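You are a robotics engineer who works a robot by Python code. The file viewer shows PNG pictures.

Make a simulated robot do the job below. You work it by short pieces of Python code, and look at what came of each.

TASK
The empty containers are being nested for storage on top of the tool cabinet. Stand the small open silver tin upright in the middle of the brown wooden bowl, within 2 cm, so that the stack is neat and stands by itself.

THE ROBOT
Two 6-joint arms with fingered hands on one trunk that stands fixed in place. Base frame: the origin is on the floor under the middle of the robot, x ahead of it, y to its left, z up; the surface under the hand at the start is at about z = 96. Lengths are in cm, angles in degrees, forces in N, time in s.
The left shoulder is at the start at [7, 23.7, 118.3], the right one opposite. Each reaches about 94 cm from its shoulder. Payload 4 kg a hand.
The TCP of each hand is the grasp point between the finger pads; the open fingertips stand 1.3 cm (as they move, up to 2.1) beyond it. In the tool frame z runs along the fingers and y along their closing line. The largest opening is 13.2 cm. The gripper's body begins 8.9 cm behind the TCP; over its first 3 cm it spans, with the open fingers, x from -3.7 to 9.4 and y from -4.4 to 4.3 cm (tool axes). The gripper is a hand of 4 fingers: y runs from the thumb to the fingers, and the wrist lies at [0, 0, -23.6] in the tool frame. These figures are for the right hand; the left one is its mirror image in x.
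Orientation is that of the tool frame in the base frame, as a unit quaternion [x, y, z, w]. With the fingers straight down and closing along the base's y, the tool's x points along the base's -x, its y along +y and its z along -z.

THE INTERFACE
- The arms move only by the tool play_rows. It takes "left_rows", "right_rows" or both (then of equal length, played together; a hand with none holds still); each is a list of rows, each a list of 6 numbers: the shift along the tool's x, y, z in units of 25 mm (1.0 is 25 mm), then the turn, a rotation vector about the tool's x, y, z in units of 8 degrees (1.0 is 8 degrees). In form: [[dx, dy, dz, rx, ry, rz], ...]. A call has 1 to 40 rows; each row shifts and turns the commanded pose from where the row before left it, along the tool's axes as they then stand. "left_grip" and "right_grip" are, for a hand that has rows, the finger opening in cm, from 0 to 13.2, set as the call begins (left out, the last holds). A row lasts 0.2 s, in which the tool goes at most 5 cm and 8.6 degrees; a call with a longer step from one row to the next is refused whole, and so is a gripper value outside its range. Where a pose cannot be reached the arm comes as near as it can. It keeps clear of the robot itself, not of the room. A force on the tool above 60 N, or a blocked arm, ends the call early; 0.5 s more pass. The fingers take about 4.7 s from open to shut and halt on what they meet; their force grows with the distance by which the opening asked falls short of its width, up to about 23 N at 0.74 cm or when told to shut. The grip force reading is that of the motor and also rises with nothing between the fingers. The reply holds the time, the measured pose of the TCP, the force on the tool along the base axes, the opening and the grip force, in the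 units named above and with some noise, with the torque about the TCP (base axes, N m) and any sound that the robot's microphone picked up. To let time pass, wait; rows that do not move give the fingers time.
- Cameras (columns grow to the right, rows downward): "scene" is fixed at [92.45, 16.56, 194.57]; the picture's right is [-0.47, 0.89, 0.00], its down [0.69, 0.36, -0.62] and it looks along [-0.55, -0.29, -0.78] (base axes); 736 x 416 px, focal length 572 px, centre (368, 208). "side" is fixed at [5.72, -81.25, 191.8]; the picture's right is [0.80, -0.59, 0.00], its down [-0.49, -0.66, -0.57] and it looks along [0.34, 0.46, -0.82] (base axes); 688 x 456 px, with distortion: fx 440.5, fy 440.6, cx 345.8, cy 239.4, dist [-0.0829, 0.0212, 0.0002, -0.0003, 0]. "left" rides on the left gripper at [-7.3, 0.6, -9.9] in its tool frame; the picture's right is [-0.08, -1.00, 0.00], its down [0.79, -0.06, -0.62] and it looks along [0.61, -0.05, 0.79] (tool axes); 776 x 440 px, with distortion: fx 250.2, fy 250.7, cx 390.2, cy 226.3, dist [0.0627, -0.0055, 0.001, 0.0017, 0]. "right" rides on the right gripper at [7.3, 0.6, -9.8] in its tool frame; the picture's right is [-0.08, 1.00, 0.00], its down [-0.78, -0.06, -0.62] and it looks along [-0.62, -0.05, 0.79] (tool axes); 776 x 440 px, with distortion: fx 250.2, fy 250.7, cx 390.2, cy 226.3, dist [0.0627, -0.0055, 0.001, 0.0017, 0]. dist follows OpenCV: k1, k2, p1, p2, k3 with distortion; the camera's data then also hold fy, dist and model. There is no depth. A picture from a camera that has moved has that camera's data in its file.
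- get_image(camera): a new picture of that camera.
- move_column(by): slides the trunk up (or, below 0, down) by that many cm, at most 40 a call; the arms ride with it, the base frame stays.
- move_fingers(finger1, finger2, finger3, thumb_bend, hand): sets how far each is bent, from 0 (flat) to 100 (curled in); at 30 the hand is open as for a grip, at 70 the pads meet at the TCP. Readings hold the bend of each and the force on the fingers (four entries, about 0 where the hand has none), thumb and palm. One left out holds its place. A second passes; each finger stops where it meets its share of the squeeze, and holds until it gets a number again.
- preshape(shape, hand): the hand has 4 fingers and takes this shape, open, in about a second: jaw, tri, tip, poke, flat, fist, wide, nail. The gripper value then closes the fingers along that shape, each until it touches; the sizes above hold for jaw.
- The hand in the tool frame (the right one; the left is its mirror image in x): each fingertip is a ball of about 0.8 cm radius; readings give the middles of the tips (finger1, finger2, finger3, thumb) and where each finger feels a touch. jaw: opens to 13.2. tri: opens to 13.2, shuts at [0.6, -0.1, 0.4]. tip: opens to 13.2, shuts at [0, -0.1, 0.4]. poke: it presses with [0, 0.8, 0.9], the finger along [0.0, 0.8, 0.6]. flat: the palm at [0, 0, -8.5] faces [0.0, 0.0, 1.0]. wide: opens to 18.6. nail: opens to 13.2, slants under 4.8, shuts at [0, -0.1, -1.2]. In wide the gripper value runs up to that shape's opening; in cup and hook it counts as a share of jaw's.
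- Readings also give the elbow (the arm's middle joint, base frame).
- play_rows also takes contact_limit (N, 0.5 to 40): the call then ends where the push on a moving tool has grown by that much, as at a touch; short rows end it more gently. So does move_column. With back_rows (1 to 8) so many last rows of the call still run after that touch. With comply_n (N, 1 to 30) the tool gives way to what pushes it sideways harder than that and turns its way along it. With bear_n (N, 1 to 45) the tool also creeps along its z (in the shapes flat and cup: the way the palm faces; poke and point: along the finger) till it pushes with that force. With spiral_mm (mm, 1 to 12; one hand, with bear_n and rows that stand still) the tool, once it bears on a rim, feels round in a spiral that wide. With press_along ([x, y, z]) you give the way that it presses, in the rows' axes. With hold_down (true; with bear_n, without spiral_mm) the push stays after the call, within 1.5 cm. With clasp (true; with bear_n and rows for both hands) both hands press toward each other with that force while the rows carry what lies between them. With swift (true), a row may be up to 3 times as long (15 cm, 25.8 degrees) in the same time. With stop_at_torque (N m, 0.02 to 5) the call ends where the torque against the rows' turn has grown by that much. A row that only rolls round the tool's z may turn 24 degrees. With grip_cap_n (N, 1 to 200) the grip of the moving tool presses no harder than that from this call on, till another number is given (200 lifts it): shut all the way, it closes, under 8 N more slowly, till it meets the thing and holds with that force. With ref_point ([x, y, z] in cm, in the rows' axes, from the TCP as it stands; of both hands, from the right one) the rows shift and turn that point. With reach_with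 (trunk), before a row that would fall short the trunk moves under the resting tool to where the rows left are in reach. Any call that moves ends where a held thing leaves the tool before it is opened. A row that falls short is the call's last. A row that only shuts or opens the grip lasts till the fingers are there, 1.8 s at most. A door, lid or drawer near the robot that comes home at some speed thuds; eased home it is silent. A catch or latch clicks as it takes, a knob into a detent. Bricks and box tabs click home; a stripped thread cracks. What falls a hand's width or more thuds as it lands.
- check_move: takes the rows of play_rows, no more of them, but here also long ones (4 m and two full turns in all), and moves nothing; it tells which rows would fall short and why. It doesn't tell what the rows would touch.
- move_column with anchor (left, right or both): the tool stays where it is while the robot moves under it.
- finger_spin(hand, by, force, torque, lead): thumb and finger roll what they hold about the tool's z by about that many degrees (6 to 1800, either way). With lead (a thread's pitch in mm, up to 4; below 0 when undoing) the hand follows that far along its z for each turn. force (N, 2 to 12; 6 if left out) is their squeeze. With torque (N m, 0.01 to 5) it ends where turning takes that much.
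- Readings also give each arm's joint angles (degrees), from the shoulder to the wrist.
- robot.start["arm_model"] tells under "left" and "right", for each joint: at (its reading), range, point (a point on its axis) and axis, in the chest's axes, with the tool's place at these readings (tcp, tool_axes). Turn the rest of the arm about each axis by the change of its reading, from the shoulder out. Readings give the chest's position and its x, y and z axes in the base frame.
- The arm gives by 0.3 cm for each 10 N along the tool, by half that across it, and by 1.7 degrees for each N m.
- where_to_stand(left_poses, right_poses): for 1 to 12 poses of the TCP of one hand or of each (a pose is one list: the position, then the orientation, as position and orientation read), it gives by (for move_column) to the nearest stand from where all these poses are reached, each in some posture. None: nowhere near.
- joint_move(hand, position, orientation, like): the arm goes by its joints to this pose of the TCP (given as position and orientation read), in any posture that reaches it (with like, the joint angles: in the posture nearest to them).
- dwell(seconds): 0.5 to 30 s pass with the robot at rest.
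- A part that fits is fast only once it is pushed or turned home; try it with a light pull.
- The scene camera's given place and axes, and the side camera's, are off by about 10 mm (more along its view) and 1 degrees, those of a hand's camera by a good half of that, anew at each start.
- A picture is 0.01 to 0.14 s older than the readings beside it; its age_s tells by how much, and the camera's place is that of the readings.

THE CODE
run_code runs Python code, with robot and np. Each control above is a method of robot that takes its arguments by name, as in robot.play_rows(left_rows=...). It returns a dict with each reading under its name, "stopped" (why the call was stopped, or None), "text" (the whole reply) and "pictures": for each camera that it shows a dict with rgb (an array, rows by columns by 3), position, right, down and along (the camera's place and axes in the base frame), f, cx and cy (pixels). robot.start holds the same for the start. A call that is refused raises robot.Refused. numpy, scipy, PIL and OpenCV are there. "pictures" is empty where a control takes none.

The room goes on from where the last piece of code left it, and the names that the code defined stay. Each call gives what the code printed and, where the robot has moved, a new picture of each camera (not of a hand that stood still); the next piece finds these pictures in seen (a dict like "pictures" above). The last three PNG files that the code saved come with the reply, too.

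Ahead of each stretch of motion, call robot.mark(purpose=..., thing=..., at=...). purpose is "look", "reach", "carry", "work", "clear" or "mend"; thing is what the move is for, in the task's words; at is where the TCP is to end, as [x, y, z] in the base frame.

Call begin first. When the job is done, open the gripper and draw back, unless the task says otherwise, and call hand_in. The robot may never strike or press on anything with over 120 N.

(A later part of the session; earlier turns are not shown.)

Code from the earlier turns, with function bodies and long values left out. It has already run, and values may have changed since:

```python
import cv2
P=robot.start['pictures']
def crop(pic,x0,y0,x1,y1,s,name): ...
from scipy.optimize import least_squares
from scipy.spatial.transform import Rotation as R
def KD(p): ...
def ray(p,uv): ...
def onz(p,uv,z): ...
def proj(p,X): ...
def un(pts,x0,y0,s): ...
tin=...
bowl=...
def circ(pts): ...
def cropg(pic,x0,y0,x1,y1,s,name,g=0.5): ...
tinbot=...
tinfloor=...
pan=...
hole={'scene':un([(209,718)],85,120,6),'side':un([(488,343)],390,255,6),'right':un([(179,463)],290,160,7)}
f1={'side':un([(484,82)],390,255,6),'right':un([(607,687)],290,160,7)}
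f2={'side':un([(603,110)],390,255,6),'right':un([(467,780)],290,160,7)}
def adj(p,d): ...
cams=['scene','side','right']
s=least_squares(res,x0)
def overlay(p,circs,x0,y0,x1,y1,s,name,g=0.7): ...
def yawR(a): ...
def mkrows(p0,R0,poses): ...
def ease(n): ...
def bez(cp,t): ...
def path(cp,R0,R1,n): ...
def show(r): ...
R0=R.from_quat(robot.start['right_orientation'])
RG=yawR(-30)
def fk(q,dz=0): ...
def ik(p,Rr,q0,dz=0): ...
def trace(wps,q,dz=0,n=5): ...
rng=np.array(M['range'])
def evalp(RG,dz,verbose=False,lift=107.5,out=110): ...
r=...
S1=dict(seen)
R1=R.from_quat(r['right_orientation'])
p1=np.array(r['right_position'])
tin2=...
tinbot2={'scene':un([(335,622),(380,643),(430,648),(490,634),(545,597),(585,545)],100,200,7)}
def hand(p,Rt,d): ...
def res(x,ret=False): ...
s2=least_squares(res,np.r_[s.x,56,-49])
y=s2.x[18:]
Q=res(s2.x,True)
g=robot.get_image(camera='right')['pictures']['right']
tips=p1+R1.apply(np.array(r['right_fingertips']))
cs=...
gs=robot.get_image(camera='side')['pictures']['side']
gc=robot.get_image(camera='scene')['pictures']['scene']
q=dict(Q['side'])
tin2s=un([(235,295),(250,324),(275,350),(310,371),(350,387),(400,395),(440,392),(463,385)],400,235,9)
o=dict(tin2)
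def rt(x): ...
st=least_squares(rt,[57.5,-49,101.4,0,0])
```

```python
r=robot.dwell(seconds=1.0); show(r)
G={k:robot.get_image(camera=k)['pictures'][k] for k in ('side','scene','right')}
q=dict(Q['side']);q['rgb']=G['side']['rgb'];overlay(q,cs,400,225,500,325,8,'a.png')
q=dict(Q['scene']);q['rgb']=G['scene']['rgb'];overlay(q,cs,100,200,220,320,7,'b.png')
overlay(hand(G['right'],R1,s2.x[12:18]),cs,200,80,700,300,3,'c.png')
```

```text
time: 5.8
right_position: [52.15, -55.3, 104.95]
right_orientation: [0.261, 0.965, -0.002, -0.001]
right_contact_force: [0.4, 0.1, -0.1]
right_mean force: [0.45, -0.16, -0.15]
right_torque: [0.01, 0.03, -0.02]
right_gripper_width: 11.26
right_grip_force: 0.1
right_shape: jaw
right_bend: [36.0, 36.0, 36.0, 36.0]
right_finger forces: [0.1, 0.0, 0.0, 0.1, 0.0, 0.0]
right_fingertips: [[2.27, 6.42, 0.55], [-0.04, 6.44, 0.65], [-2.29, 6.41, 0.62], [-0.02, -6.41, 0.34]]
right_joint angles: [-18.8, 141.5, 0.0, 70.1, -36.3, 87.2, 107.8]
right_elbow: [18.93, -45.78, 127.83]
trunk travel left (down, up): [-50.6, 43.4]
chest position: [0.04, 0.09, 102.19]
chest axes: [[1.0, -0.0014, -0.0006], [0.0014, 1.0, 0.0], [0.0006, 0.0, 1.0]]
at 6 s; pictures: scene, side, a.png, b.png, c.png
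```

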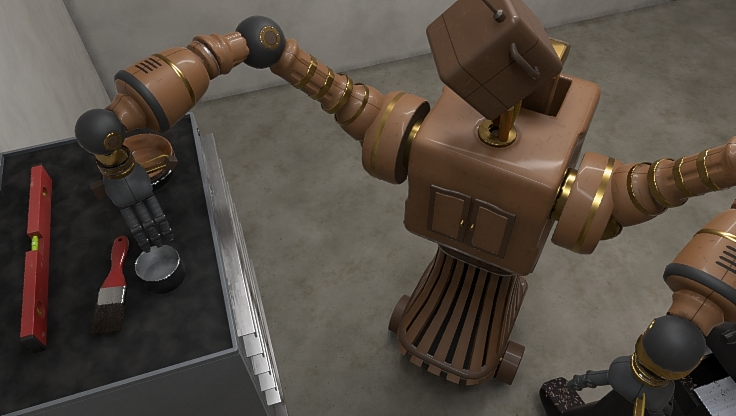

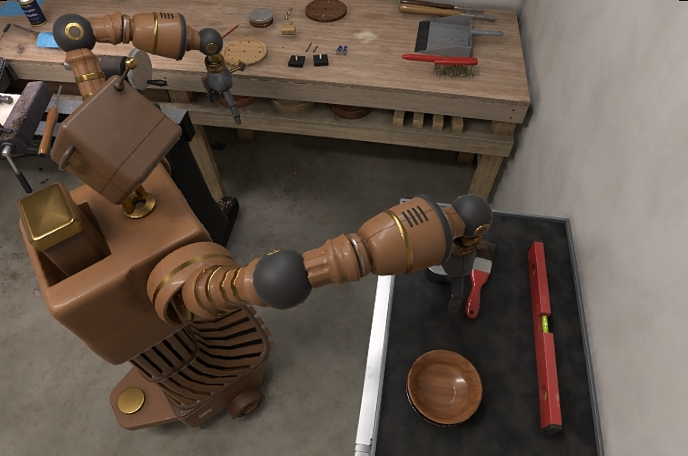

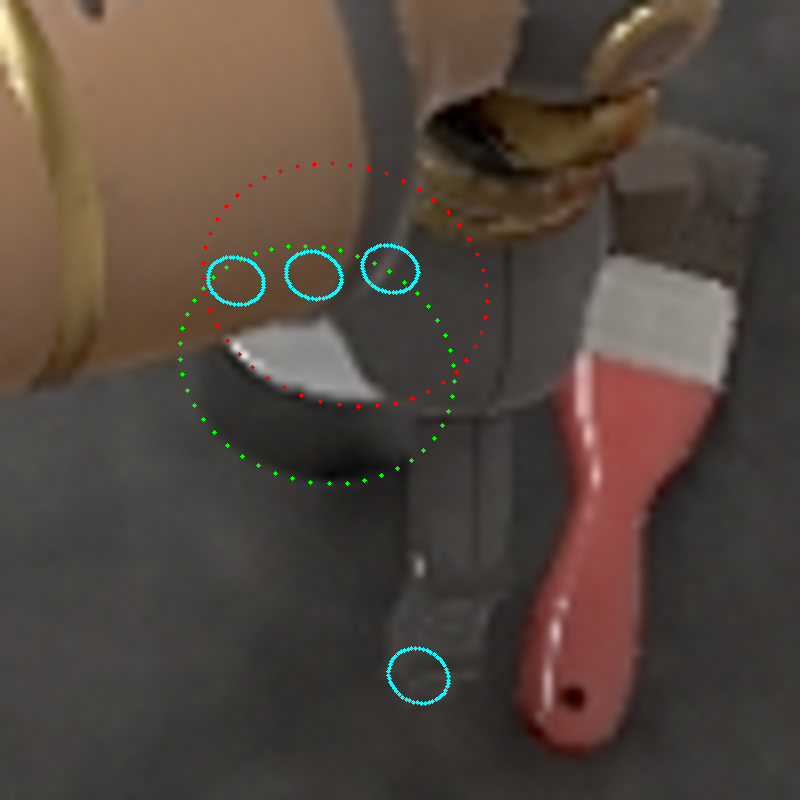

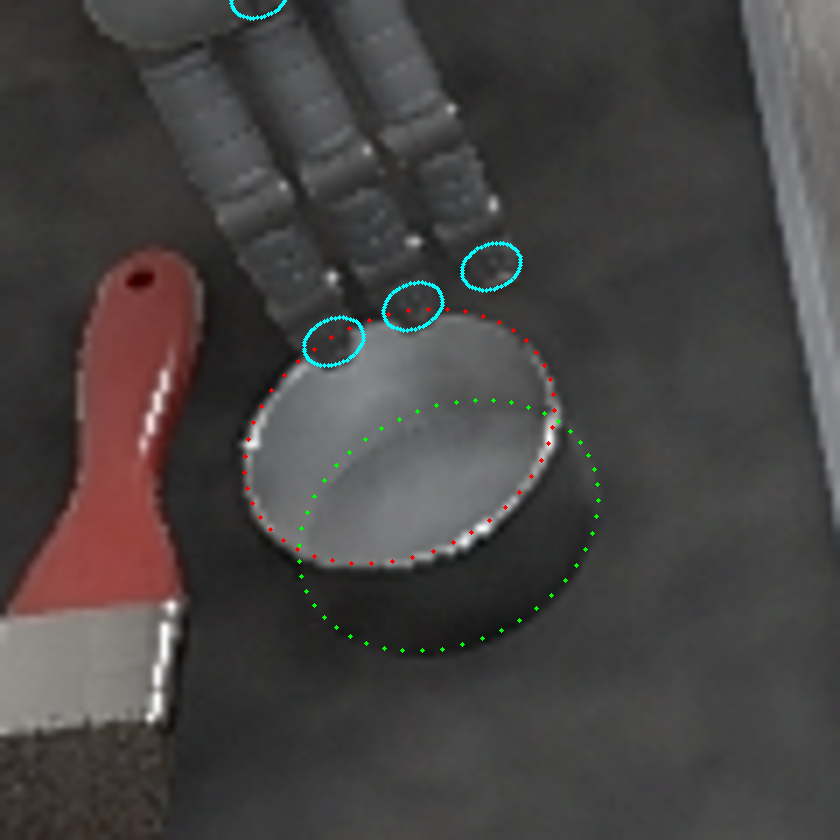

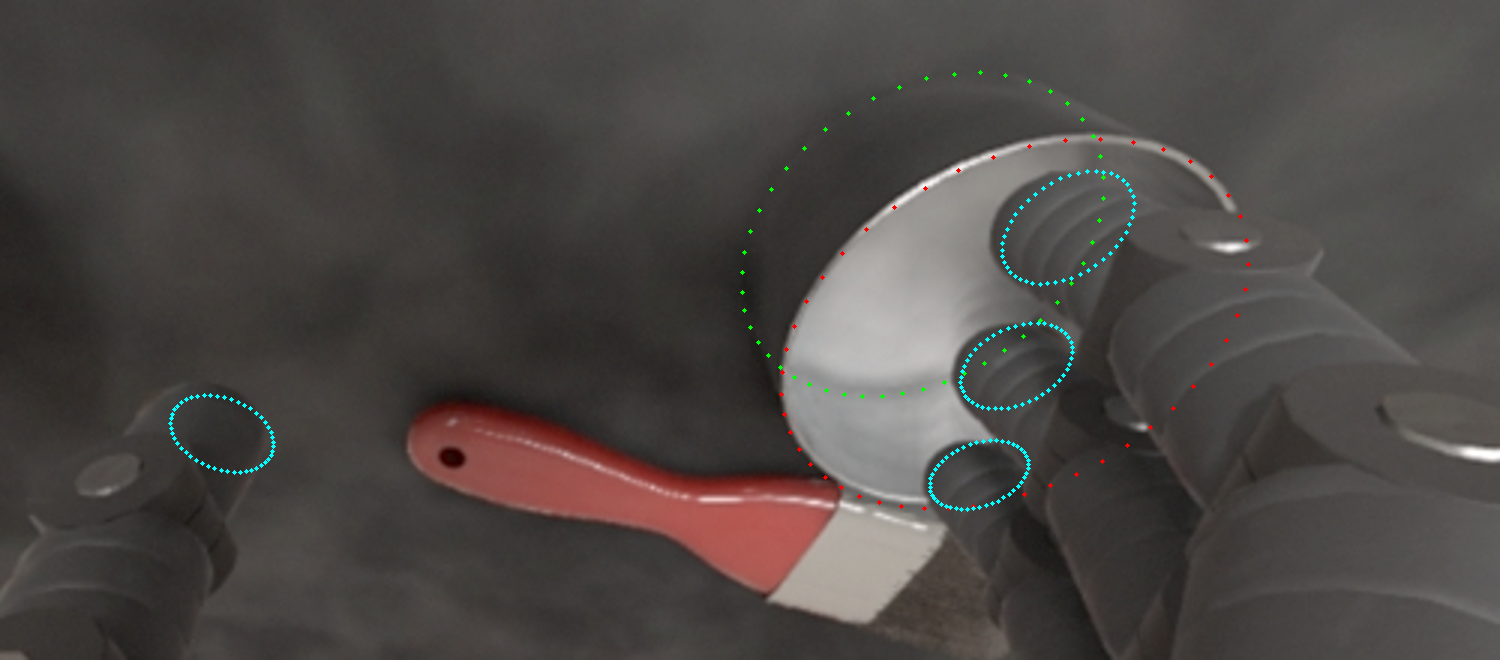

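```python
gp=np.array([57.6,-49.0,100.35])
robot.mark(purpose="reach",thing="small open silver tin",at=gp.tolist())
pc=np.array([52.12,-55.15,105.0])
rows=path([pc,[gp[0],gp[1],105],[gp[0],gp[1],105],gp],RG,RG,10)
r=robot.play_rows(right_rows=rows); show(r)
```

```text
time: 7.0
right_position: [54.89, -51.91, 104.9]
right_orientation: [0.26, 0.966, 0.001, 0.003]
right_contact_force: [-0.6, 0.3, -0.2]
right_torque: [0.01, -0.02, 0.01]
right_gripper_width: 11.26
right_grip_force: 0.1
right_shape: jaw
right_bend: [36.0, 36.0, 36.0, 36.0]
right_finger forces: [0.0, 0.0, 0.1, 0.1, 0.1, 0.1]
right_fingertips: [[2.27, 6.42, 0.55], [-0.04, 6.44, 0.65], [-2.29, 6.41, 0.62], [-0.02, -6.41, 0.34]]
right_joint angles: [-23.2, 146.7, 0.0, 68.3, -30.4, 85.0, 108.3]
right_elbow: [21.57, -43.39, 128.61]
right hand out of reach, approached as far as the arm can: row 4 (row 4: joint 2 at its end (1 is at the shoulder); short by 1.7 cm and 0.0 degrees)
right joints allow a turn about the tool's z of: [60.0, -280.0]
trunk travel left (down, up): [-50.6, 43.4]
chest position: [0.01, 0.07, 102.19]
chest axes: [[1.0, -0.0002, 0.0], [0.0002, 1.0, 0.0002], [0.0, -0.0002, 1.0]]
at 7 s; pictures: scene, right, side
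```

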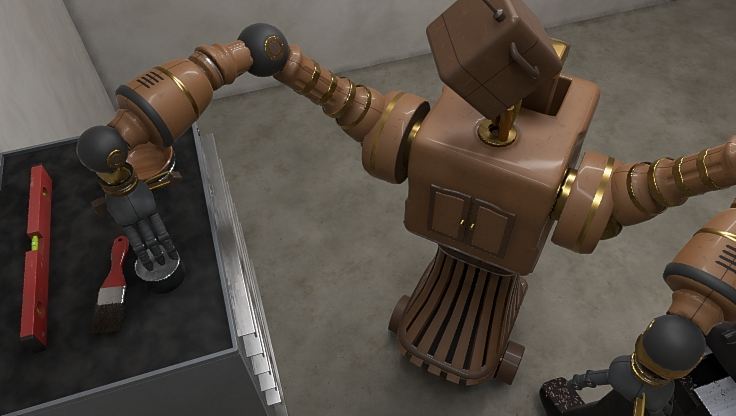

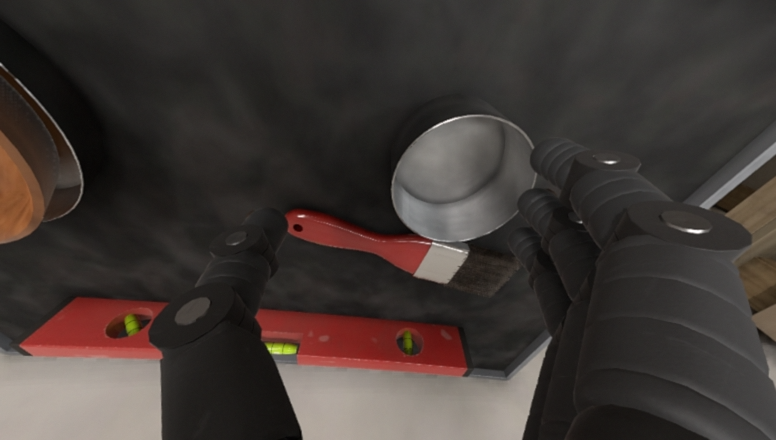

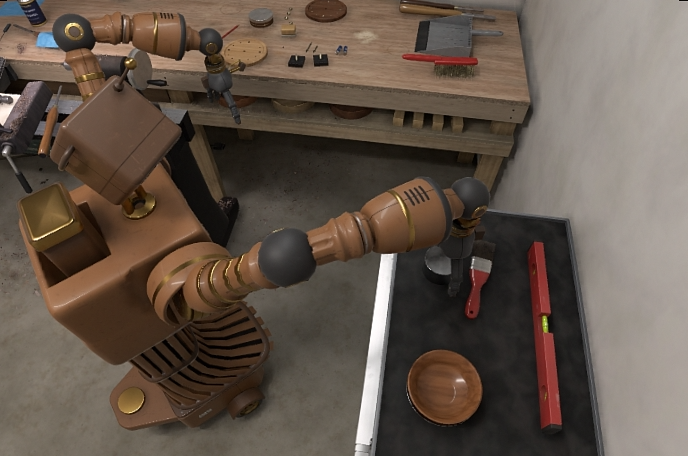

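```python
qn=np.array(r['right_joint angles'])
for dz in (-16,-12,-8,-6,-4,0):
    print(dz,[np.round(ik(np.array([57.6,-49,z]),RG,qn,dz)[0][1],1) for z in (100.3,103.5,106)])
def Rt(yaw,tilt): # wrist leans toward tool -x
    return yawR(yaw)*R.from_euler('y',tilt,degrees=True)
qb=np.array([11,109,0,70,-76,107,100.])
for yaw in (-30,-50,-70,-85):
    for tilt in (8,12,16):
        Rr=Rt(yaw,tilt)
        print(yaw,tilt,np.round(Rr.apply([0,0,-23.6]),1),[np.round(ik(np.array([57.6,-49,z]),Rr,qn,-16)[0][[1,6]],1) for z in (100.3,103.5)],
          [np.round(ik(np.array([37.7,-71.4,z]),Rr,qb,-16)[0][[1,3,5,6]],1) for z in (101,107,110)])
```

```text
-16 [np.float64(149.5), np.float64(150.9), np.float64(152.0)]
-12 [np.float64(147.8), np.float64(149.1), np.float64(150.2)]
-8 [np.float64(146.4), np.float64(147.5), np.float64(148.5)]
-6 [np.float64(145.8), np.float64(146.8), np.float64(147.7)]
-4 [np.float64(145.3), np.float64(146.1), np.float64(147.0)]
0 [np.float64(144.4), np.float64(145.1), np.float64(145.7)]
-30 8 [ 2.8 -1.6 23.4] [array([150.8, 105.8]), array([152. , 104.8])] [array([117.1,  60.3, 106.1,  93.7]), array([124.6,  50.4, 109.9,  87.5]), array([128.1,  43.5, 112.7,  83.5])]
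-30 12 [ 4.2 -2.5 23.1] [array([151.4, 103.8]), array([152.6, 102.8])] [array([120. ,  55.1, 107.8,  90.1]), array([126.6,  44.2, 113. ,  83.7]), array([129.8,  36. , 116.7,  79.1])]
-30 16 [ 5.6 -3.3 22.7] [array([152. , 101.9]), array([153., 101.])] [array([122.4,  49.5, 110.2,  86.4]), array([128.3,  37. , 116.8,  79.3]), array([131.4,  25.8, 121.8,  73.3])]
-50 8 [ 2.1 -2.5 23.4] [array([149.5, 125.4]), array([150.8, 124.5])] [array([116.3,  59.1, 106.3, 112.9]), array([124. ,  49. , 110.2, 106.8]), array([127.5,  41.8, 113.2, 102.8])]
-50 12 [ 3.2 -3.8 23.1] [array([149.5, 123.3]), array([150.8, 122.5])] [array([118.9,  53.2, 108.1, 109. ]), array([125.7,  41.7, 113.7, 102.5]), array([129. ,  32.7, 117.8,  97.8])]
-50 16 [ 4.2 -5.  22.7] [array([149.6, 121.4]), array([150.8, 120.8])] [array([121.1,  46.6, 110.9, 104.7]), array([127.3,  32.7, 118.3,  97.5]), array([130.7,  16.3, 125.5,  89.4])]
-70 8 [ 1.1 -3.1 23.4] [array([148.1, 145.4]), array([149.5, 144.6])] [array([114.7,  59.3, 106.2, 133.2]), array([122.9,  49.2, 109.7, 127.1]), array([126.6,  42.1, 112.7, 123.2])]
-70 12 [ 1.7 -4.6 23.1] [array([147.6, 143.3]), array([148.9, 142.8])] [array([116.8,  53.5, 107.7, 129.3]), array([124.2,  42.1, 113. , 123.1]), array([127.6,  33.3, 117. , 118.6])]
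-70 16 [ 2.2 -6.1 22.7] [array([147. , 141.5]), array([148.4, 141.1])] [array([118.7,  47.1, 110.2, 125.2]), array([125.4,  33.4, 117.3, 118.4]), array([128.9,  18.5, 124.1, 111.5])]
-85 8 [ 0.3 -3.3 23.4] [array([147.1, 160.8]), array([148.6, 160. ])] [array([113.1,  60.3, 106.1, 149. ]), array([121.8,  50.5, 109. , 143. ]), array([125.6,  43.6, 111.7, 139.2])]
-85 12 [ 0.4 -4.9 23.1] [array([146.1, 158.8]), array([147.5, 158.3])] [array([114.6,  55.2, 107.1, 145.6]), array([122.6,  44.3, 111.6, 139.5]), array([126.3,  36.1, 115.2, 135.4])]
-85 16 [ 0.6 -6.5 22.7] [array([145.1, 157. ]), array([146.5, 156.7])] [array([116.1,  49.6, 108.9, 141.9]), array([123.4,  37.1, 115. , 135.7]), array([127. ,  26. , 120.2, 130.6])]
at 7 s; pictures: none, as the robot has not moved
```

```python
robot.mark(purpose="mend",thing="small open silver tin",at=[54.9,-51.9,104.9])
r=robot.move_column(by=13,anchor='right'); show(r)
pc=np.array(r['right_position']);Rc=R.from_quat(r['right_orientation'])
g=robot.get_image(camera='right')['pictures']['right']
cs=[((57.6,-49.0,101.35,4.24),(255,0,0)),((57.6,-49.0,96.65,4.24),(0,255,0))]
overlay(hand(g,Rc,s2.x[12:18]),cs,200,80,700,300,3,'c.png')
rows=path([pc,[gp[0],gp[1],104.5],[gp[0],gp[1],104.2],gp],Rc,RG,9)
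print(robot.check_move(right_rows=rows)['text'])
```

```text
time: 9.6
right_position: [55.07, -51.87, 104.72]
right_orientation: [0.259, 0.966, 0.001, 0.001]
right_contact_force: [-0.6, 1.2, -0.1]
right_torque: [0.03, 0.03, 0.02]
right_gripper_width: 11.26
right_grip_force: 0.0
right_shape: jaw
right_bend: [36.0, 36.0, 36.0, 36.0]
right_finger forces: [0.0, 0.0, 0.1, 0.1, 0.0, 0.0]
right_fingertips: [[2.27, 6.42, 0.55], [-0.04, 6.44, 0.65], [-2.29, 6.41, 0.62], [-0.02, -6.41, 0.34]]
right_joint angles: [-27.5, 140.2, 0.0, 81.4, -37.4, 69.0, 114.1]
right_elbow: [22.48, -46.99, 138.13]
trunk travel left (down, up): [-63.6, 30.4]
chest position: [-0.0, 0.02, 115.16]
chest axes: [[1.0, 0.0001, -0.0005], [-0.0001, 1.0, 0.0], [0.0005, 0.0, 1.0]]
every row is in reach
right fingertips at the last pose, as now bent (base frame): [[58.7, -42.3, 99.9], [60.7, -43.4, 99.9], [62.7, -44.6, 99.9], [54.3, -54.6, 100.1]]
at 10 s; pictures: scene, left, side, c.png
```

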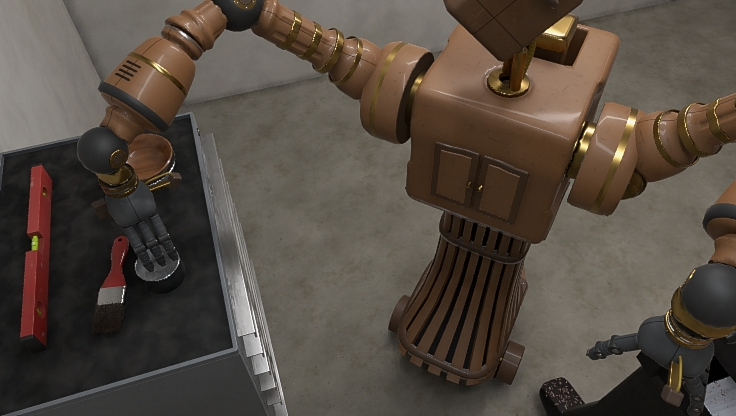

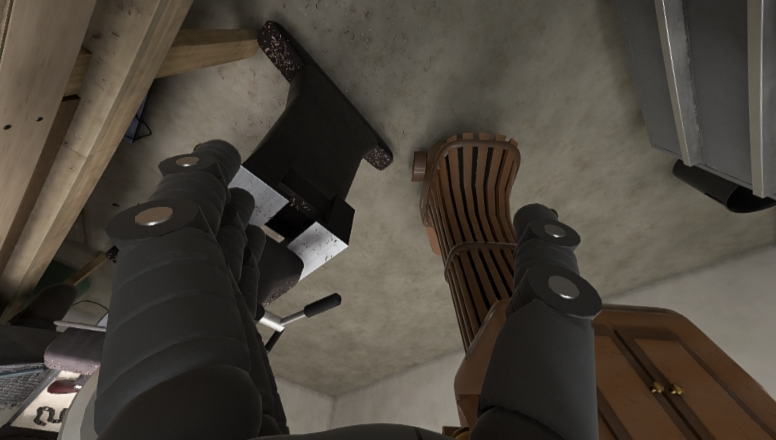

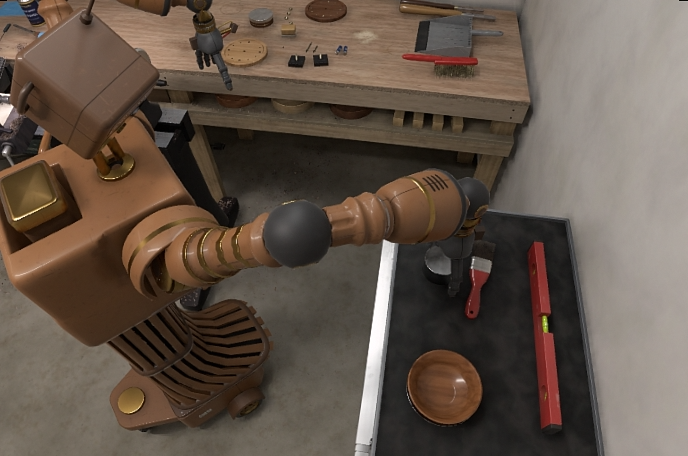

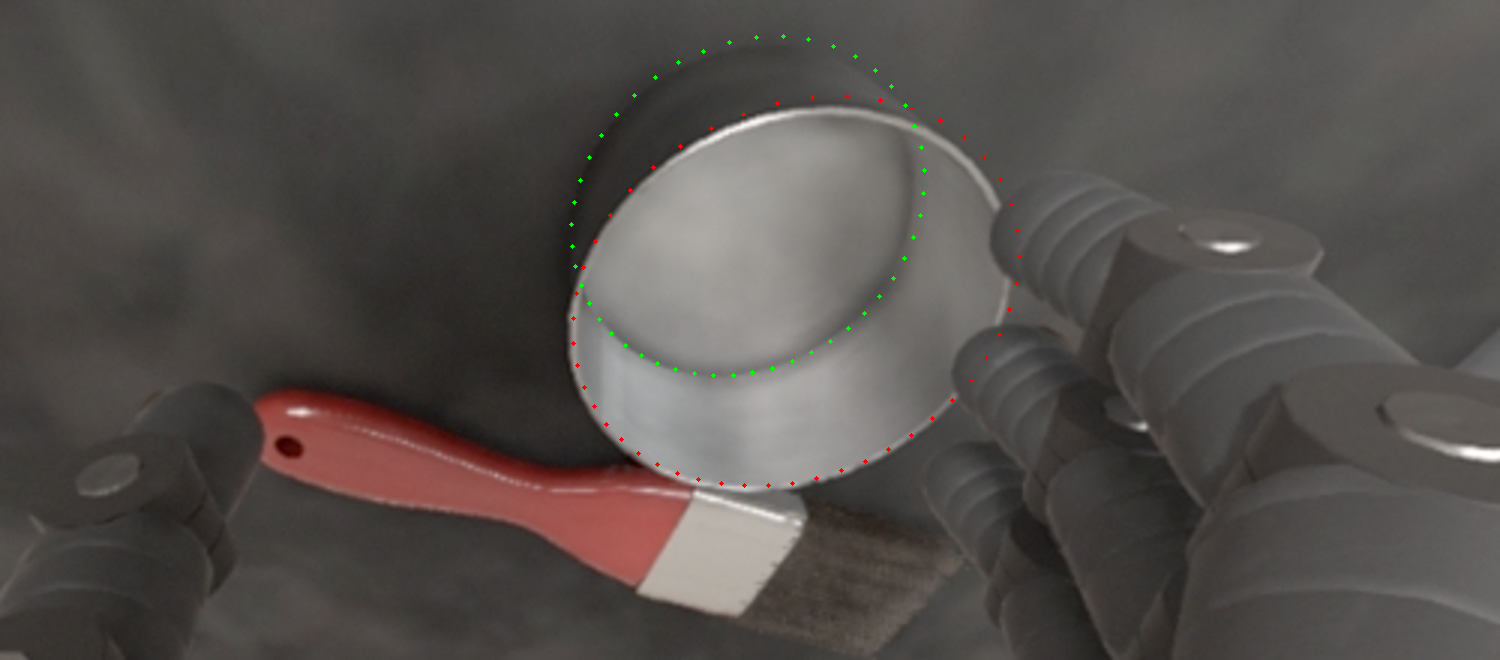

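```python
gp=np.array([57.7,-49.05,100.25])
robot.mark(purpose="reach",thing="small open silver tin",at=gp.tolist())
rows=path([pc,[gp[0],gp[1],104.5],[gp[0],gp[1],104.2],gp],Rc,RG,9)
r=robot.play_rows(right_rows=rows); show(r)
```

```text
time: 12.2
right_position: [57.55, -49.1, 100.42]
right_orientation: [0.259, 0.966, 0.001, 0.001]
right_contact_force: [-1.1, 0.3, -0.7]
right_torque: [0.01, -0.02, 0.02]
right_gripper_width: 11.26
right_grip_force: 0.1
right_shape: jaw
right_bend: [36.0, 36.0, 36.0, 36.0]
right_finger forces: [0.0, 0.1, 0.0, 0.1, 0.0, 0.0]
right_fingertips: [[2.27, 6.42, 0.55], [-0.04, 6.44, 0.65], [-2.29, 6.41, 0.62], [-0.02, -6.41, 0.34]]
right_joint angles: [-34.9, 144.9, 0.0, 81.2, -32.1, 62.2, 114.2]
right_elbow: [26.2, -44.1, 137.39]
right joints allow a turn about the tool's z of: [50.0, -280.0]
trunk travel left (down, up): [-63.6, 30.4]
chest position: [-0.02, 0.01, 115.17]
chest axes: [[1.0, 0.0002, -0.0003], [-0.0002, 1.0, 0.0001], [0.0003, -0.0001, 1.0]]
at 12 s; pictures: scene, right, side
```

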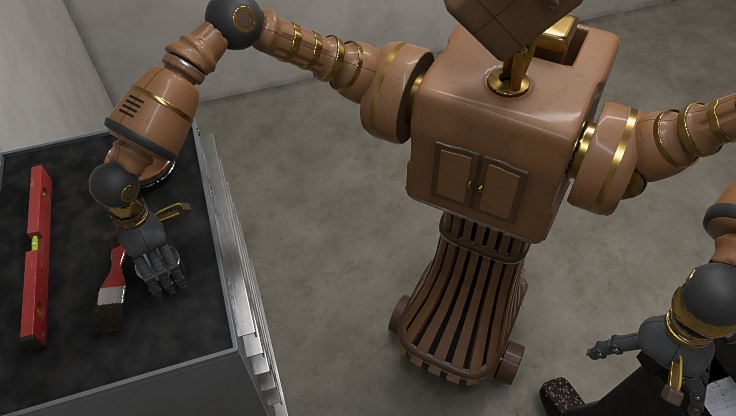

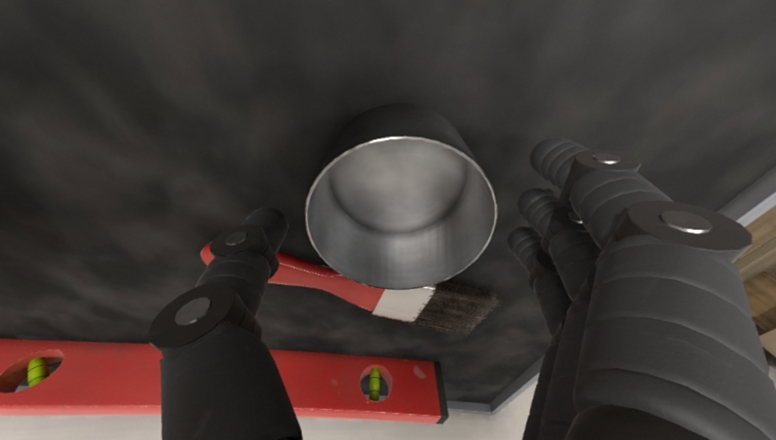

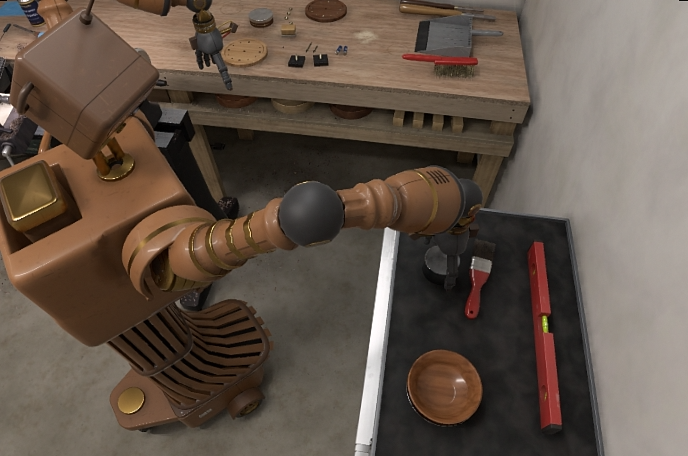

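```python
def toolcam(pic,r):
    Rc=R.from_quat(r['right_orientation']);q=hand(pic,Rc,s2.x[12:18])
    q['position']=Rc.inv().apply(q['position']-np.array(r['right_position']))
    for a in('right','down','along'): q[a]=Rc.inv().apply(q[a])
    return q
TC=toolcam(P['right'],robot.start)
rim=[(305,215),(318,176),(352,148),(402,136),(450,146),(484,175),(497,210),(486,246),(450,277),(400,288),(350,279),(316,250)]
fits=[(z,np.round(circ(onz(TC,rim,z)),2)) for z in (-1.4,-1.2,-1,-0.8,-0.6,-0.4,-0.2)]
print(fits)
zr=min(fits,key=lambda f:abs(f[1][2]-4.25))[0]
if zr<=-0.6:
    r=robot.play_rows(right_rows=[[0]*6]*8,right_grip=6.0,grip_cap_n=10); show(r)
```

```text
[(-1.4, array([ 0.31, -0.03,  4.  ,  0.03])), (-1.2, array([ 0.15, -0.04,  4.09,  0.03])), (-1, array([-0.01, -0.04,  4.19,  0.03])), (-0.8, array([-0.17, -0.04,  4.28,  0.03])), (-0.6, array([-0.33, -0.04,  4.38,  0.03])), (-0.4, array([-0.5 , -0.05,  4.47,  0.03])), (-0.2, array([-0.66, -0.05,  4.57,  0.03]))]
time: 14.9
right_position: [57.54, -49.1, 100.41]
right_orientation: [0.259, 0.966, 0.001, 0.001]
right_contact_force: [0.2, 0.7, -0.9]
right_mean force: [0.05, 0.15, -0.02]
right_torque: [0.03, 0.0, 0.01]
right_gripper_width: 7.03
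right_grip_force: 10.2
right_shape: jaw
right_bend: [52.0, 49.0, 52.0, 47.0]
right_finger forces: [2.3, 5.6, 2.4, 0.0, 10.3, 0.1]
right_fingertips: [[2.3, 3.83, 0.48], [-0.07, 4.31, 0.45], [-2.35, 3.79, 0.54], [-0.04, -4.99, 0.34]]
right_touch: [[1.98, 3.17, 0.52], [-0.03, 3.81, 0.45], [-1.95, 3.27, 0.47], [0.01, -4.31, 0.3]]
right_joint angles: [-34.9, 144.9, 0.0, 81.2, -32.1, 62.2, 114.2]
right_elbow: [26.2, -44.1, 137.39]
right joints allow a turn about the tool's z of: [50.0, -280.0]
trunk travel left (down, up): [-63.6, 30.4]
chest position: [-0.03, 0.01, 115.17]
chest axes: [[1.0, 0.0001, -0.0003], [-0.0001, 1.0, 0.0001], [0.0003, -0.0001, 1.0]]
at 15 s; pictures: scene, right, side
```

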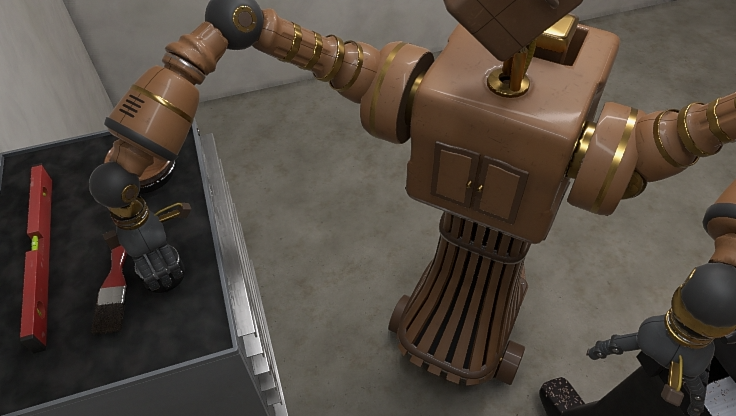

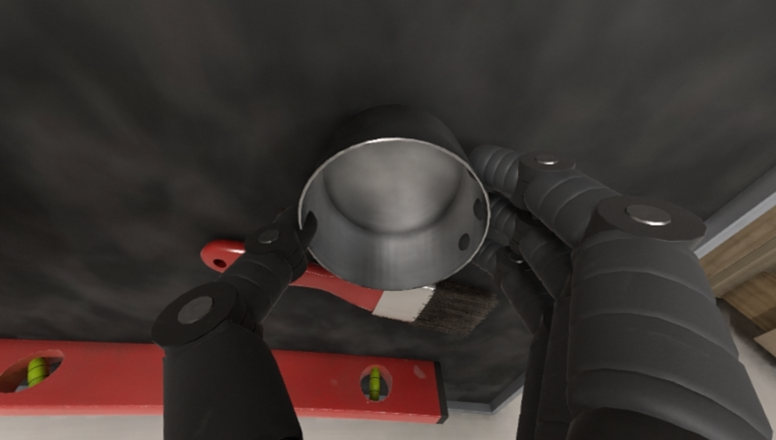

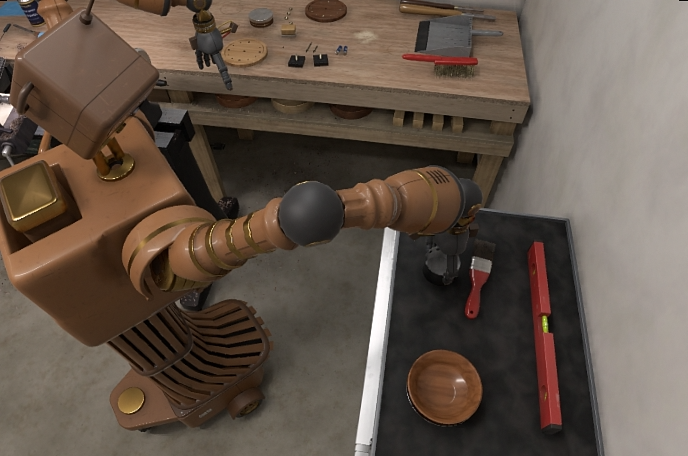

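```python
bc=np.array([37.7,-71.4,0])-RG.apply([-0.05,-0.3,0])
pc=np.array(r['right_position'])
over=np.array([bc[0],bc[1],120.0])
cp=[pc,pc+[0,0,11],[50,-58,120],over]
q=np.array(r['right_joint angles']);mm=[]
for t in ease(18):
    q,e=ik(bez(cp,t),RG,q,-3);m=np.minimum(q-rng[:,0],rng[:,1]-q);m[2]=99;mm.append((round(e,2),round(m.min(),1)));
print(mm,np.round(q))
rows=path(cp,RG,RG,18)
c=robot.check_move(right_rows=rows)['text'];print(c,max(np.linalg.norm(x[:3])*2.5 for x in rows))
if 'every row is in reach' in c:
    robot.mark(purpose="carry",thing="small open silver tin",at=[bc[0],bc[1],101.3])
    r=robot.play_rows(right_rows=rows); show(r)
```

```text
[(np.float64(0.0), np.float64(2.1)), (np.float64(0.0), np.float64(1.9)), (np.float64(0.0), np.float64(1.8)), (np.float64(0.0), np.float64(1.8)), (np.float64(0.0), np.float64(2.2)), (np.float64(0.0), np.float64(2.9)), (np.float64(0.0), np.float64(4.1)), (np.float64(0.0), np.float64(5.7)), (np.float64(0.0), np.float64(7.9)), (np.float64(0.0), np.float64(10.4)), (np.float64(0.0), np.float64(13.2)), (np.float64(0.0), np.float64(16.1)), (np.float64(0.0), np.float64(18.2)), (np.float64(0.0), np.float64(15.3)), (np.float64(0.0), np.float64(12.9)), (np.float64(0.0), np.float64(11.1)), (np.float64(0.0), np.float64(10.0)), (np.float64(0.0), np.float64(9.6))] [  2. 120.   0.  62. -64. 105.  95.]
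every row is in reach
right fingertips at the last pose, as now bent (base frame): [[37.8, -66.6, 119.4], [40.0, -67.3, 119.4], [41.8, -68.9, 119.4], [35.4, -75.4, 119.6]] 3.3287306877598026
time: 19.0
right_position: [37.71, -70.99, 119.94]
right_orientation: [0.259, 0.966, 0.001, 0.002]
right_contact_force: [1.2, -0.4, -1.1]
right_torque: [0.0, 0.0, 0.02]
right_gripper_width: 7.04
right_grip_force: 9.7
right_shape: jaw
right_bend: [52.0, 49.0, 52.0, 47.0]
right_finger forces: [2.3, 5.5, 2.4, 0.1, 10.4, 0.0]
right_fingertips: [[2.3, 3.83, 0.48], [-0.07, 4.31, 0.45], [-2.35, 3.79, 0.54], [-0.04, -4.99, 0.34]]
right_touch: [[2.05, 3.21, 0.53], [0.0, 3.81, 0.49], [-1.93, 3.18, 0.51], [0.02, -4.41, 0.27]]
right_joint angles: [2.5, 119.8, 0.0, 62.1, -64.1, 105.5, 95.1]
right_elbow: [9.25, -54.66, 133.31]
right joints allow a turn about the tool's z of: [70.0, -260.0]
trunk travel left (down, up): [-63.6, 30.4]
chest position: [-0.05, 0.0, 115.17]
chest axes: [[1.0, 0.0005, -0.0001], [-0.0005, 1.0, 0.0002], [0.0001, -0.0002, 1.0]]
at 19 s; pictures: scene, right, side
```

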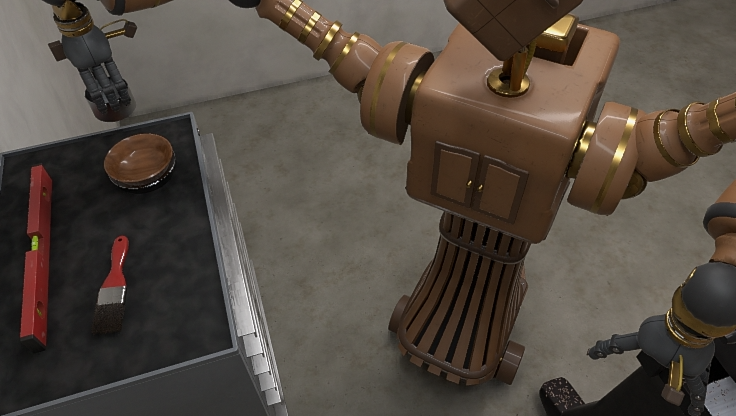

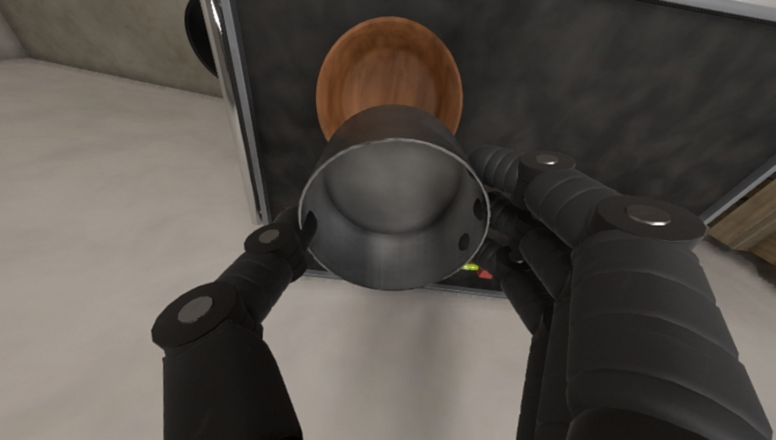

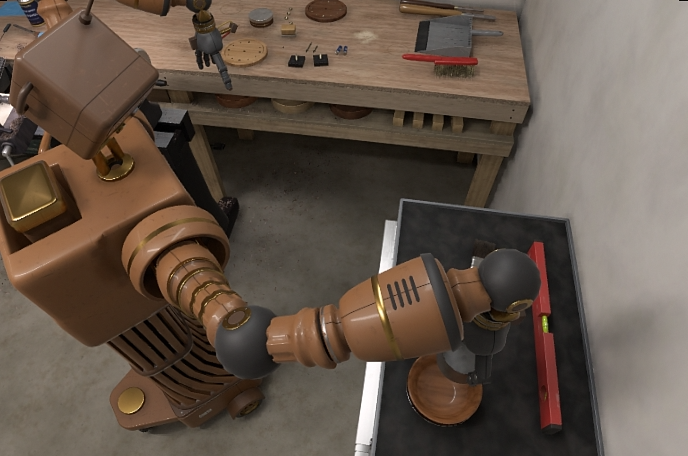

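```python
Rc=R.from_quat(r['right_orientation'])
H=hand(seen['right'],Rc,s2.x[12:18])
b=circ(onz(H,[(326,139),(316,100),(322,62),(345,31),(388,16),(430,28),(455,58),(464,98),(457,130)],101.7));print(np.round(b,2))
if np.hypot(b[0]-37.7,b[1]+71.4)<1:
    r=robot.move_column(by=-13.5); show(r)
    g=robot.get_image(camera='right')['pictures']['right']
    overlay(hand(g,Rc,s2.x[12:18]),[((37.7,-71.4,101.7,7.5),(0,255,0))],200,20,600,320,3,'a.png')
```

```text
[ 3.760e+01 -7.124e+01  7.580e+00  4.000e-02]
time: 21.2
right_position: [37.74, -70.89, 106.66]
right_orientation: [0.259, 0.966, 0.0, 0.002]
right_contact_force: [0.5, -0.5, -0.5]
right_torque: [-0.01, -0.05, 0.03]
right_gripper_width: 7.04
right_grip_force: 10.1
right_shape: jaw
right_bend: [52.0, 49.0, 52.0, 47.0]
right_finger forces: [2.2, 5.6, 2.4, 0.0, 10.4, 0.0]
right_fingertips: [[2.3, 3.83, 0.48], [-0.07, 4.31, 0.45], [-2.35, 3.79, 0.54], [-0.04, -4.99, 0.34]]
right_touch: [[1.99, 3.21, 0.48], [0.02, 3.76, 0.5], [-1.95, 3.2, 0.54], [0.02, -4.42, 0.31]]
right_joint angles: [2.5, 119.8, 0.0, 62.4, -64.1, 105.5, 95.2]
right_elbow: [9.24, -54.66, 119.8]
trunk travel left (down, up): [-50.1, 43.9]
chest position: [0.05, -0.04, 101.91]
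chest axes: [[1.0, -0.0002, 0.0], [0.0002, 1.0, -0.0001], [0.0, 0.0001, 1.0]]
at 21 s; pictures: scene, right, left, side, a.png
```

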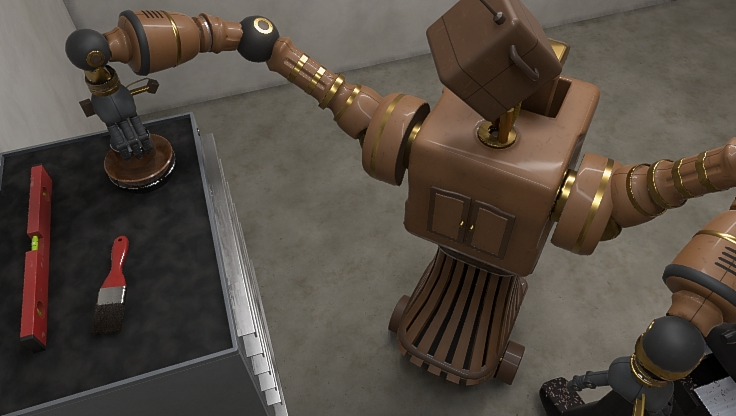

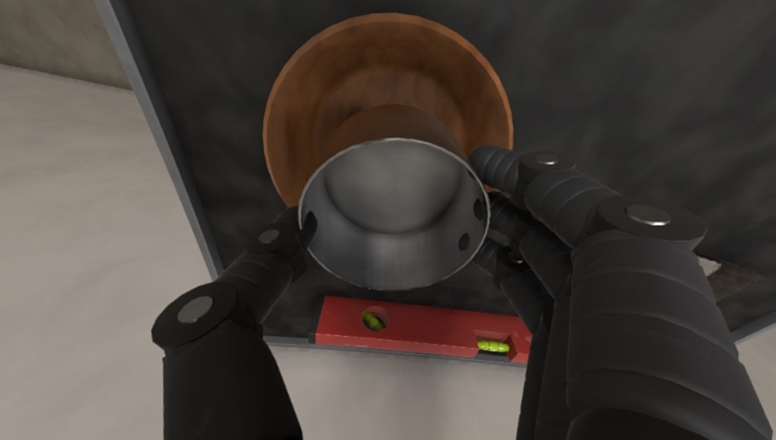

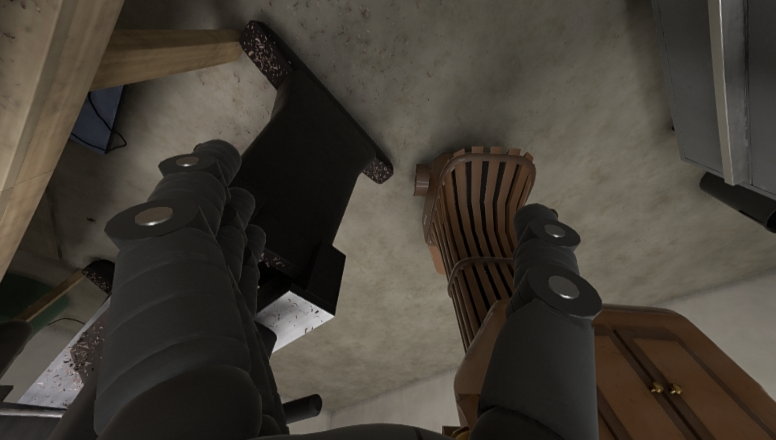

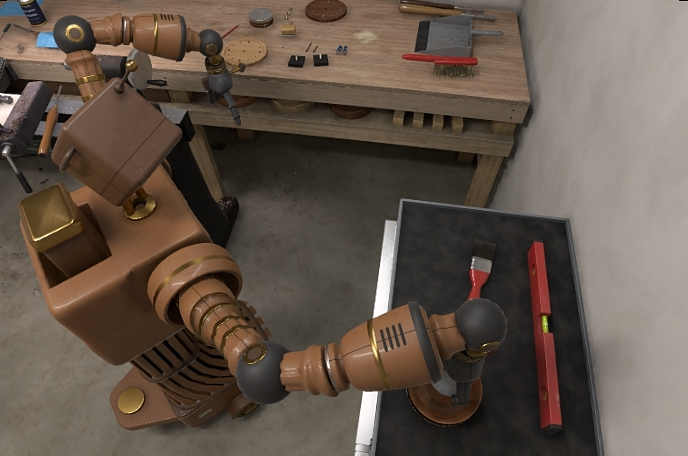

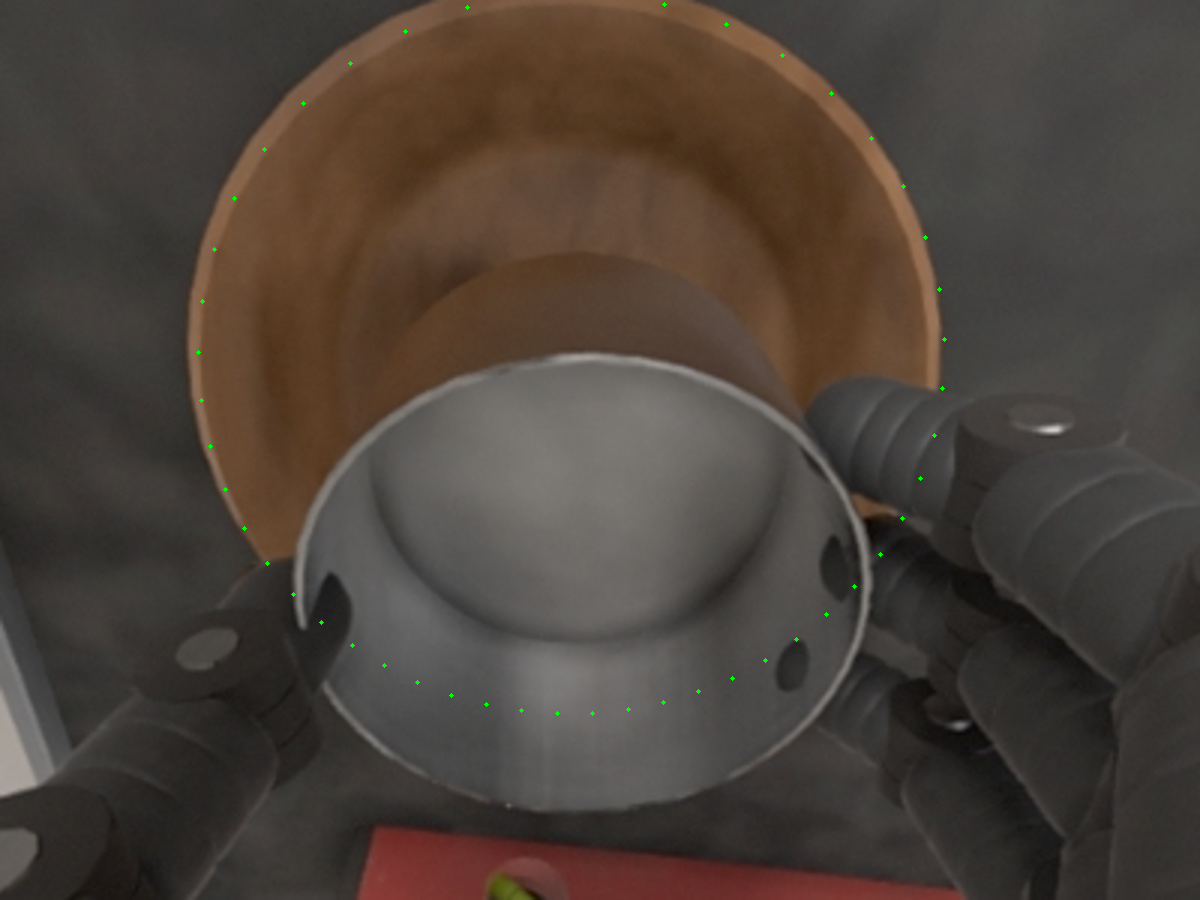

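```python
br=un([(262,560),(212,465),(188,345),(200,235),(250,130),(335,45),(430,0),(700,0),(790,50),(880,135),(928,240),(942,340)],200,20,3)
fits=[(z,np.round(circ(onz(TC,br,z)),2)) for z in np.arange(4.2,5.4,.1)]
zb,fb=min(fits,key=lambda f:abs(f[1][2]-7.52));print(zb,fb)
tr=un([(294,595),(325,485),(410,402),(520,360),(600,353),(720,378),(820,455),(872,570),(835,700),(730,778),(590,812),(440,785),(330,705)],200,20,3)
ft=circ(onz(TC,tr,-0.88));print(np.round(ft,2))
off=np.array(fb[:2])-ft[:2];print(off)
dzs=[.5,.5,.5,.5,.5,.5,.5,.4,.3]+[.2]*11
rows=[[off[0]/6/2.5*(i<6),off[1]/6/2.5*(i<6),d/2.5,0,0,0] for i,d in enumerate(dzs)]
c=robot.check_move(right_rows=rows)['text'];print(c)
if 'every row is in reach' in c and np.linalg.norm(off)<0.8:
    r=robot.play_rows(right_rows=rows,contact_limit=2.5); show(r)
```

```text
4.899999999999998 [ 0.06 -0.6   7.53  0.03]
[-0.2  -0.34  4.31  0.04]
[ 0.25699499 -0.25976312]
every row is in reach
right fingertips at the last pose, as now bent (base frame): [[37.4, -66.6, 99.6], [39.7, -67.4, 99.6], [41.4, -68.9, 99.6], [35.0, -75.4, 99.8]]
time: 24.1
right_position: [37.54, -71.06, 102.31]
right_orientation: [0.259, 0.966, 0.001, 0.001]
right_contact_force: [0.3, -0.8, -0.4]
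right_torque: [0.01, -0.02, -0.02]
right_gripper_width: 7.04
right_grip_force: 9.8
right_shape: jaw
right_bend: [52.0, 49.0, 52.0, 47.0]
right_finger forces: [2.6, 5.7, 2.4, 0.0, 10.6, 0.1]
right_fingertips: [[2.3, 3.83, 0.48], [-0.07, 4.31, 0.45], [-2.35, 3.79, 0.54], [-0.04, -4.99, 0.34]]
right_touch: [[1.99, 3.21, 0.54], [-0.05, 3.76, 0.56], [-1.99, 3.23, 0.47], [-0.04, -4.37, 0.29]]
right_joint angles: [9.4, 111.7, 0.0, 69.0, -72.8, 106.2, 99.7]
right_elbow: [8.14, -57.1, 115.2]
right joints allow a turn about the tool's z of: [70.0, -270.0]
trunk travel left (down, up): [-50.1, 43.9]
chest position: [0.07, -0.05, 101.9]
chest axes: [[1.0, 0.0004, -0.0002], [-0.0004, 1.0, 0.0001], [0.0002, -0.0001, 1.0]]
stopped in row 12 (right hand): the force on the tool changed by as much as was asked; the commanded pose now lies on the row's line, as far along as the tool got
at 24 s; pictures: scene, right, side
```

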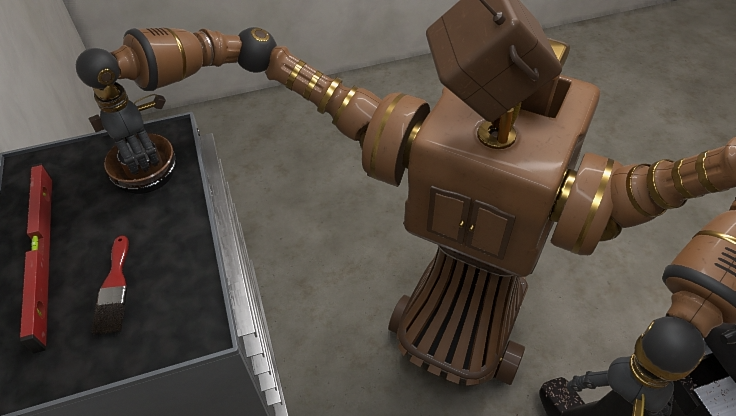

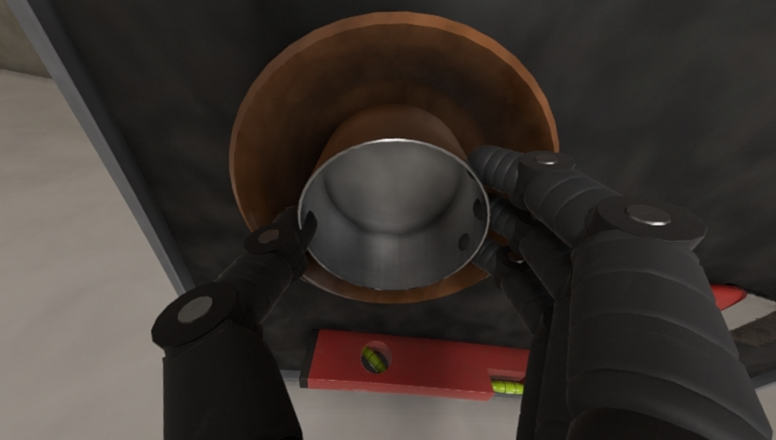

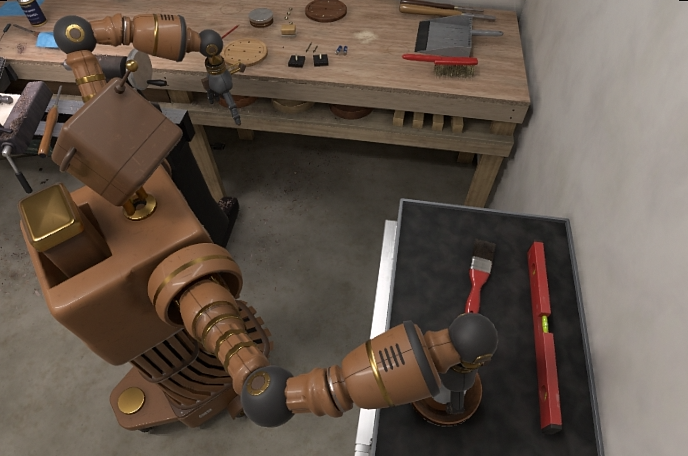

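```python
fl={'right':un([(245,230),(255,280),(285,335),(345,385),(290,165),(350,150),(420,172),(545,330)],40,0,3),
    'side':un([(160,770),(190,690),(240,660),(310,655),(390,685),(465,800)],390,255,6),
    'scene':un([(275,215),(300,188),(380,172),(440,185)],85,120,6)}
f=lambda x: np.concatenate([np.linalg.norm(onz(Q[k],fl[k],x[0])[:,:2]-y[4:6],axis=1)-x[1] for k in fl])
sf=least_squares(f,[98,4.8]);print(sf.x,np.round(sf.fun,2))
br=[(229,165),(240,105),(280,53),(340,20),(400,11),(460,22),(520,60),(552,110),(558,145),(245,222),(340,296),(400,303),(450,293)]
print([(round(z,1),np.round(circ(onz(TC,br,z)),2).tolist()) for z in (0.4,0.6,0.8)])
cropg(seen['scene'],90,100,200,210,8,'a.png',.6)
cropg(seen['right'],200,0,600,320,3,'b.png',.6)
```

```text
[99.14753484  5.10142502] [ 0.16  0.12  0.04 -0.57  0.03  0.17  0.12 -1.13  0.34  0.57  0.4   0.14
  0.03  0.05 -0.66  0.04  0.07  0.08]
[(0.4, [-0.02, -0.34, 7.44, 0.03]), (0.6, [-0.16, -0.35, 7.59, 0.03]), (0.8, [-0.3, -0.36, 7.73, 0.03])]
at 24 s; pictures: a.png, b.png
```

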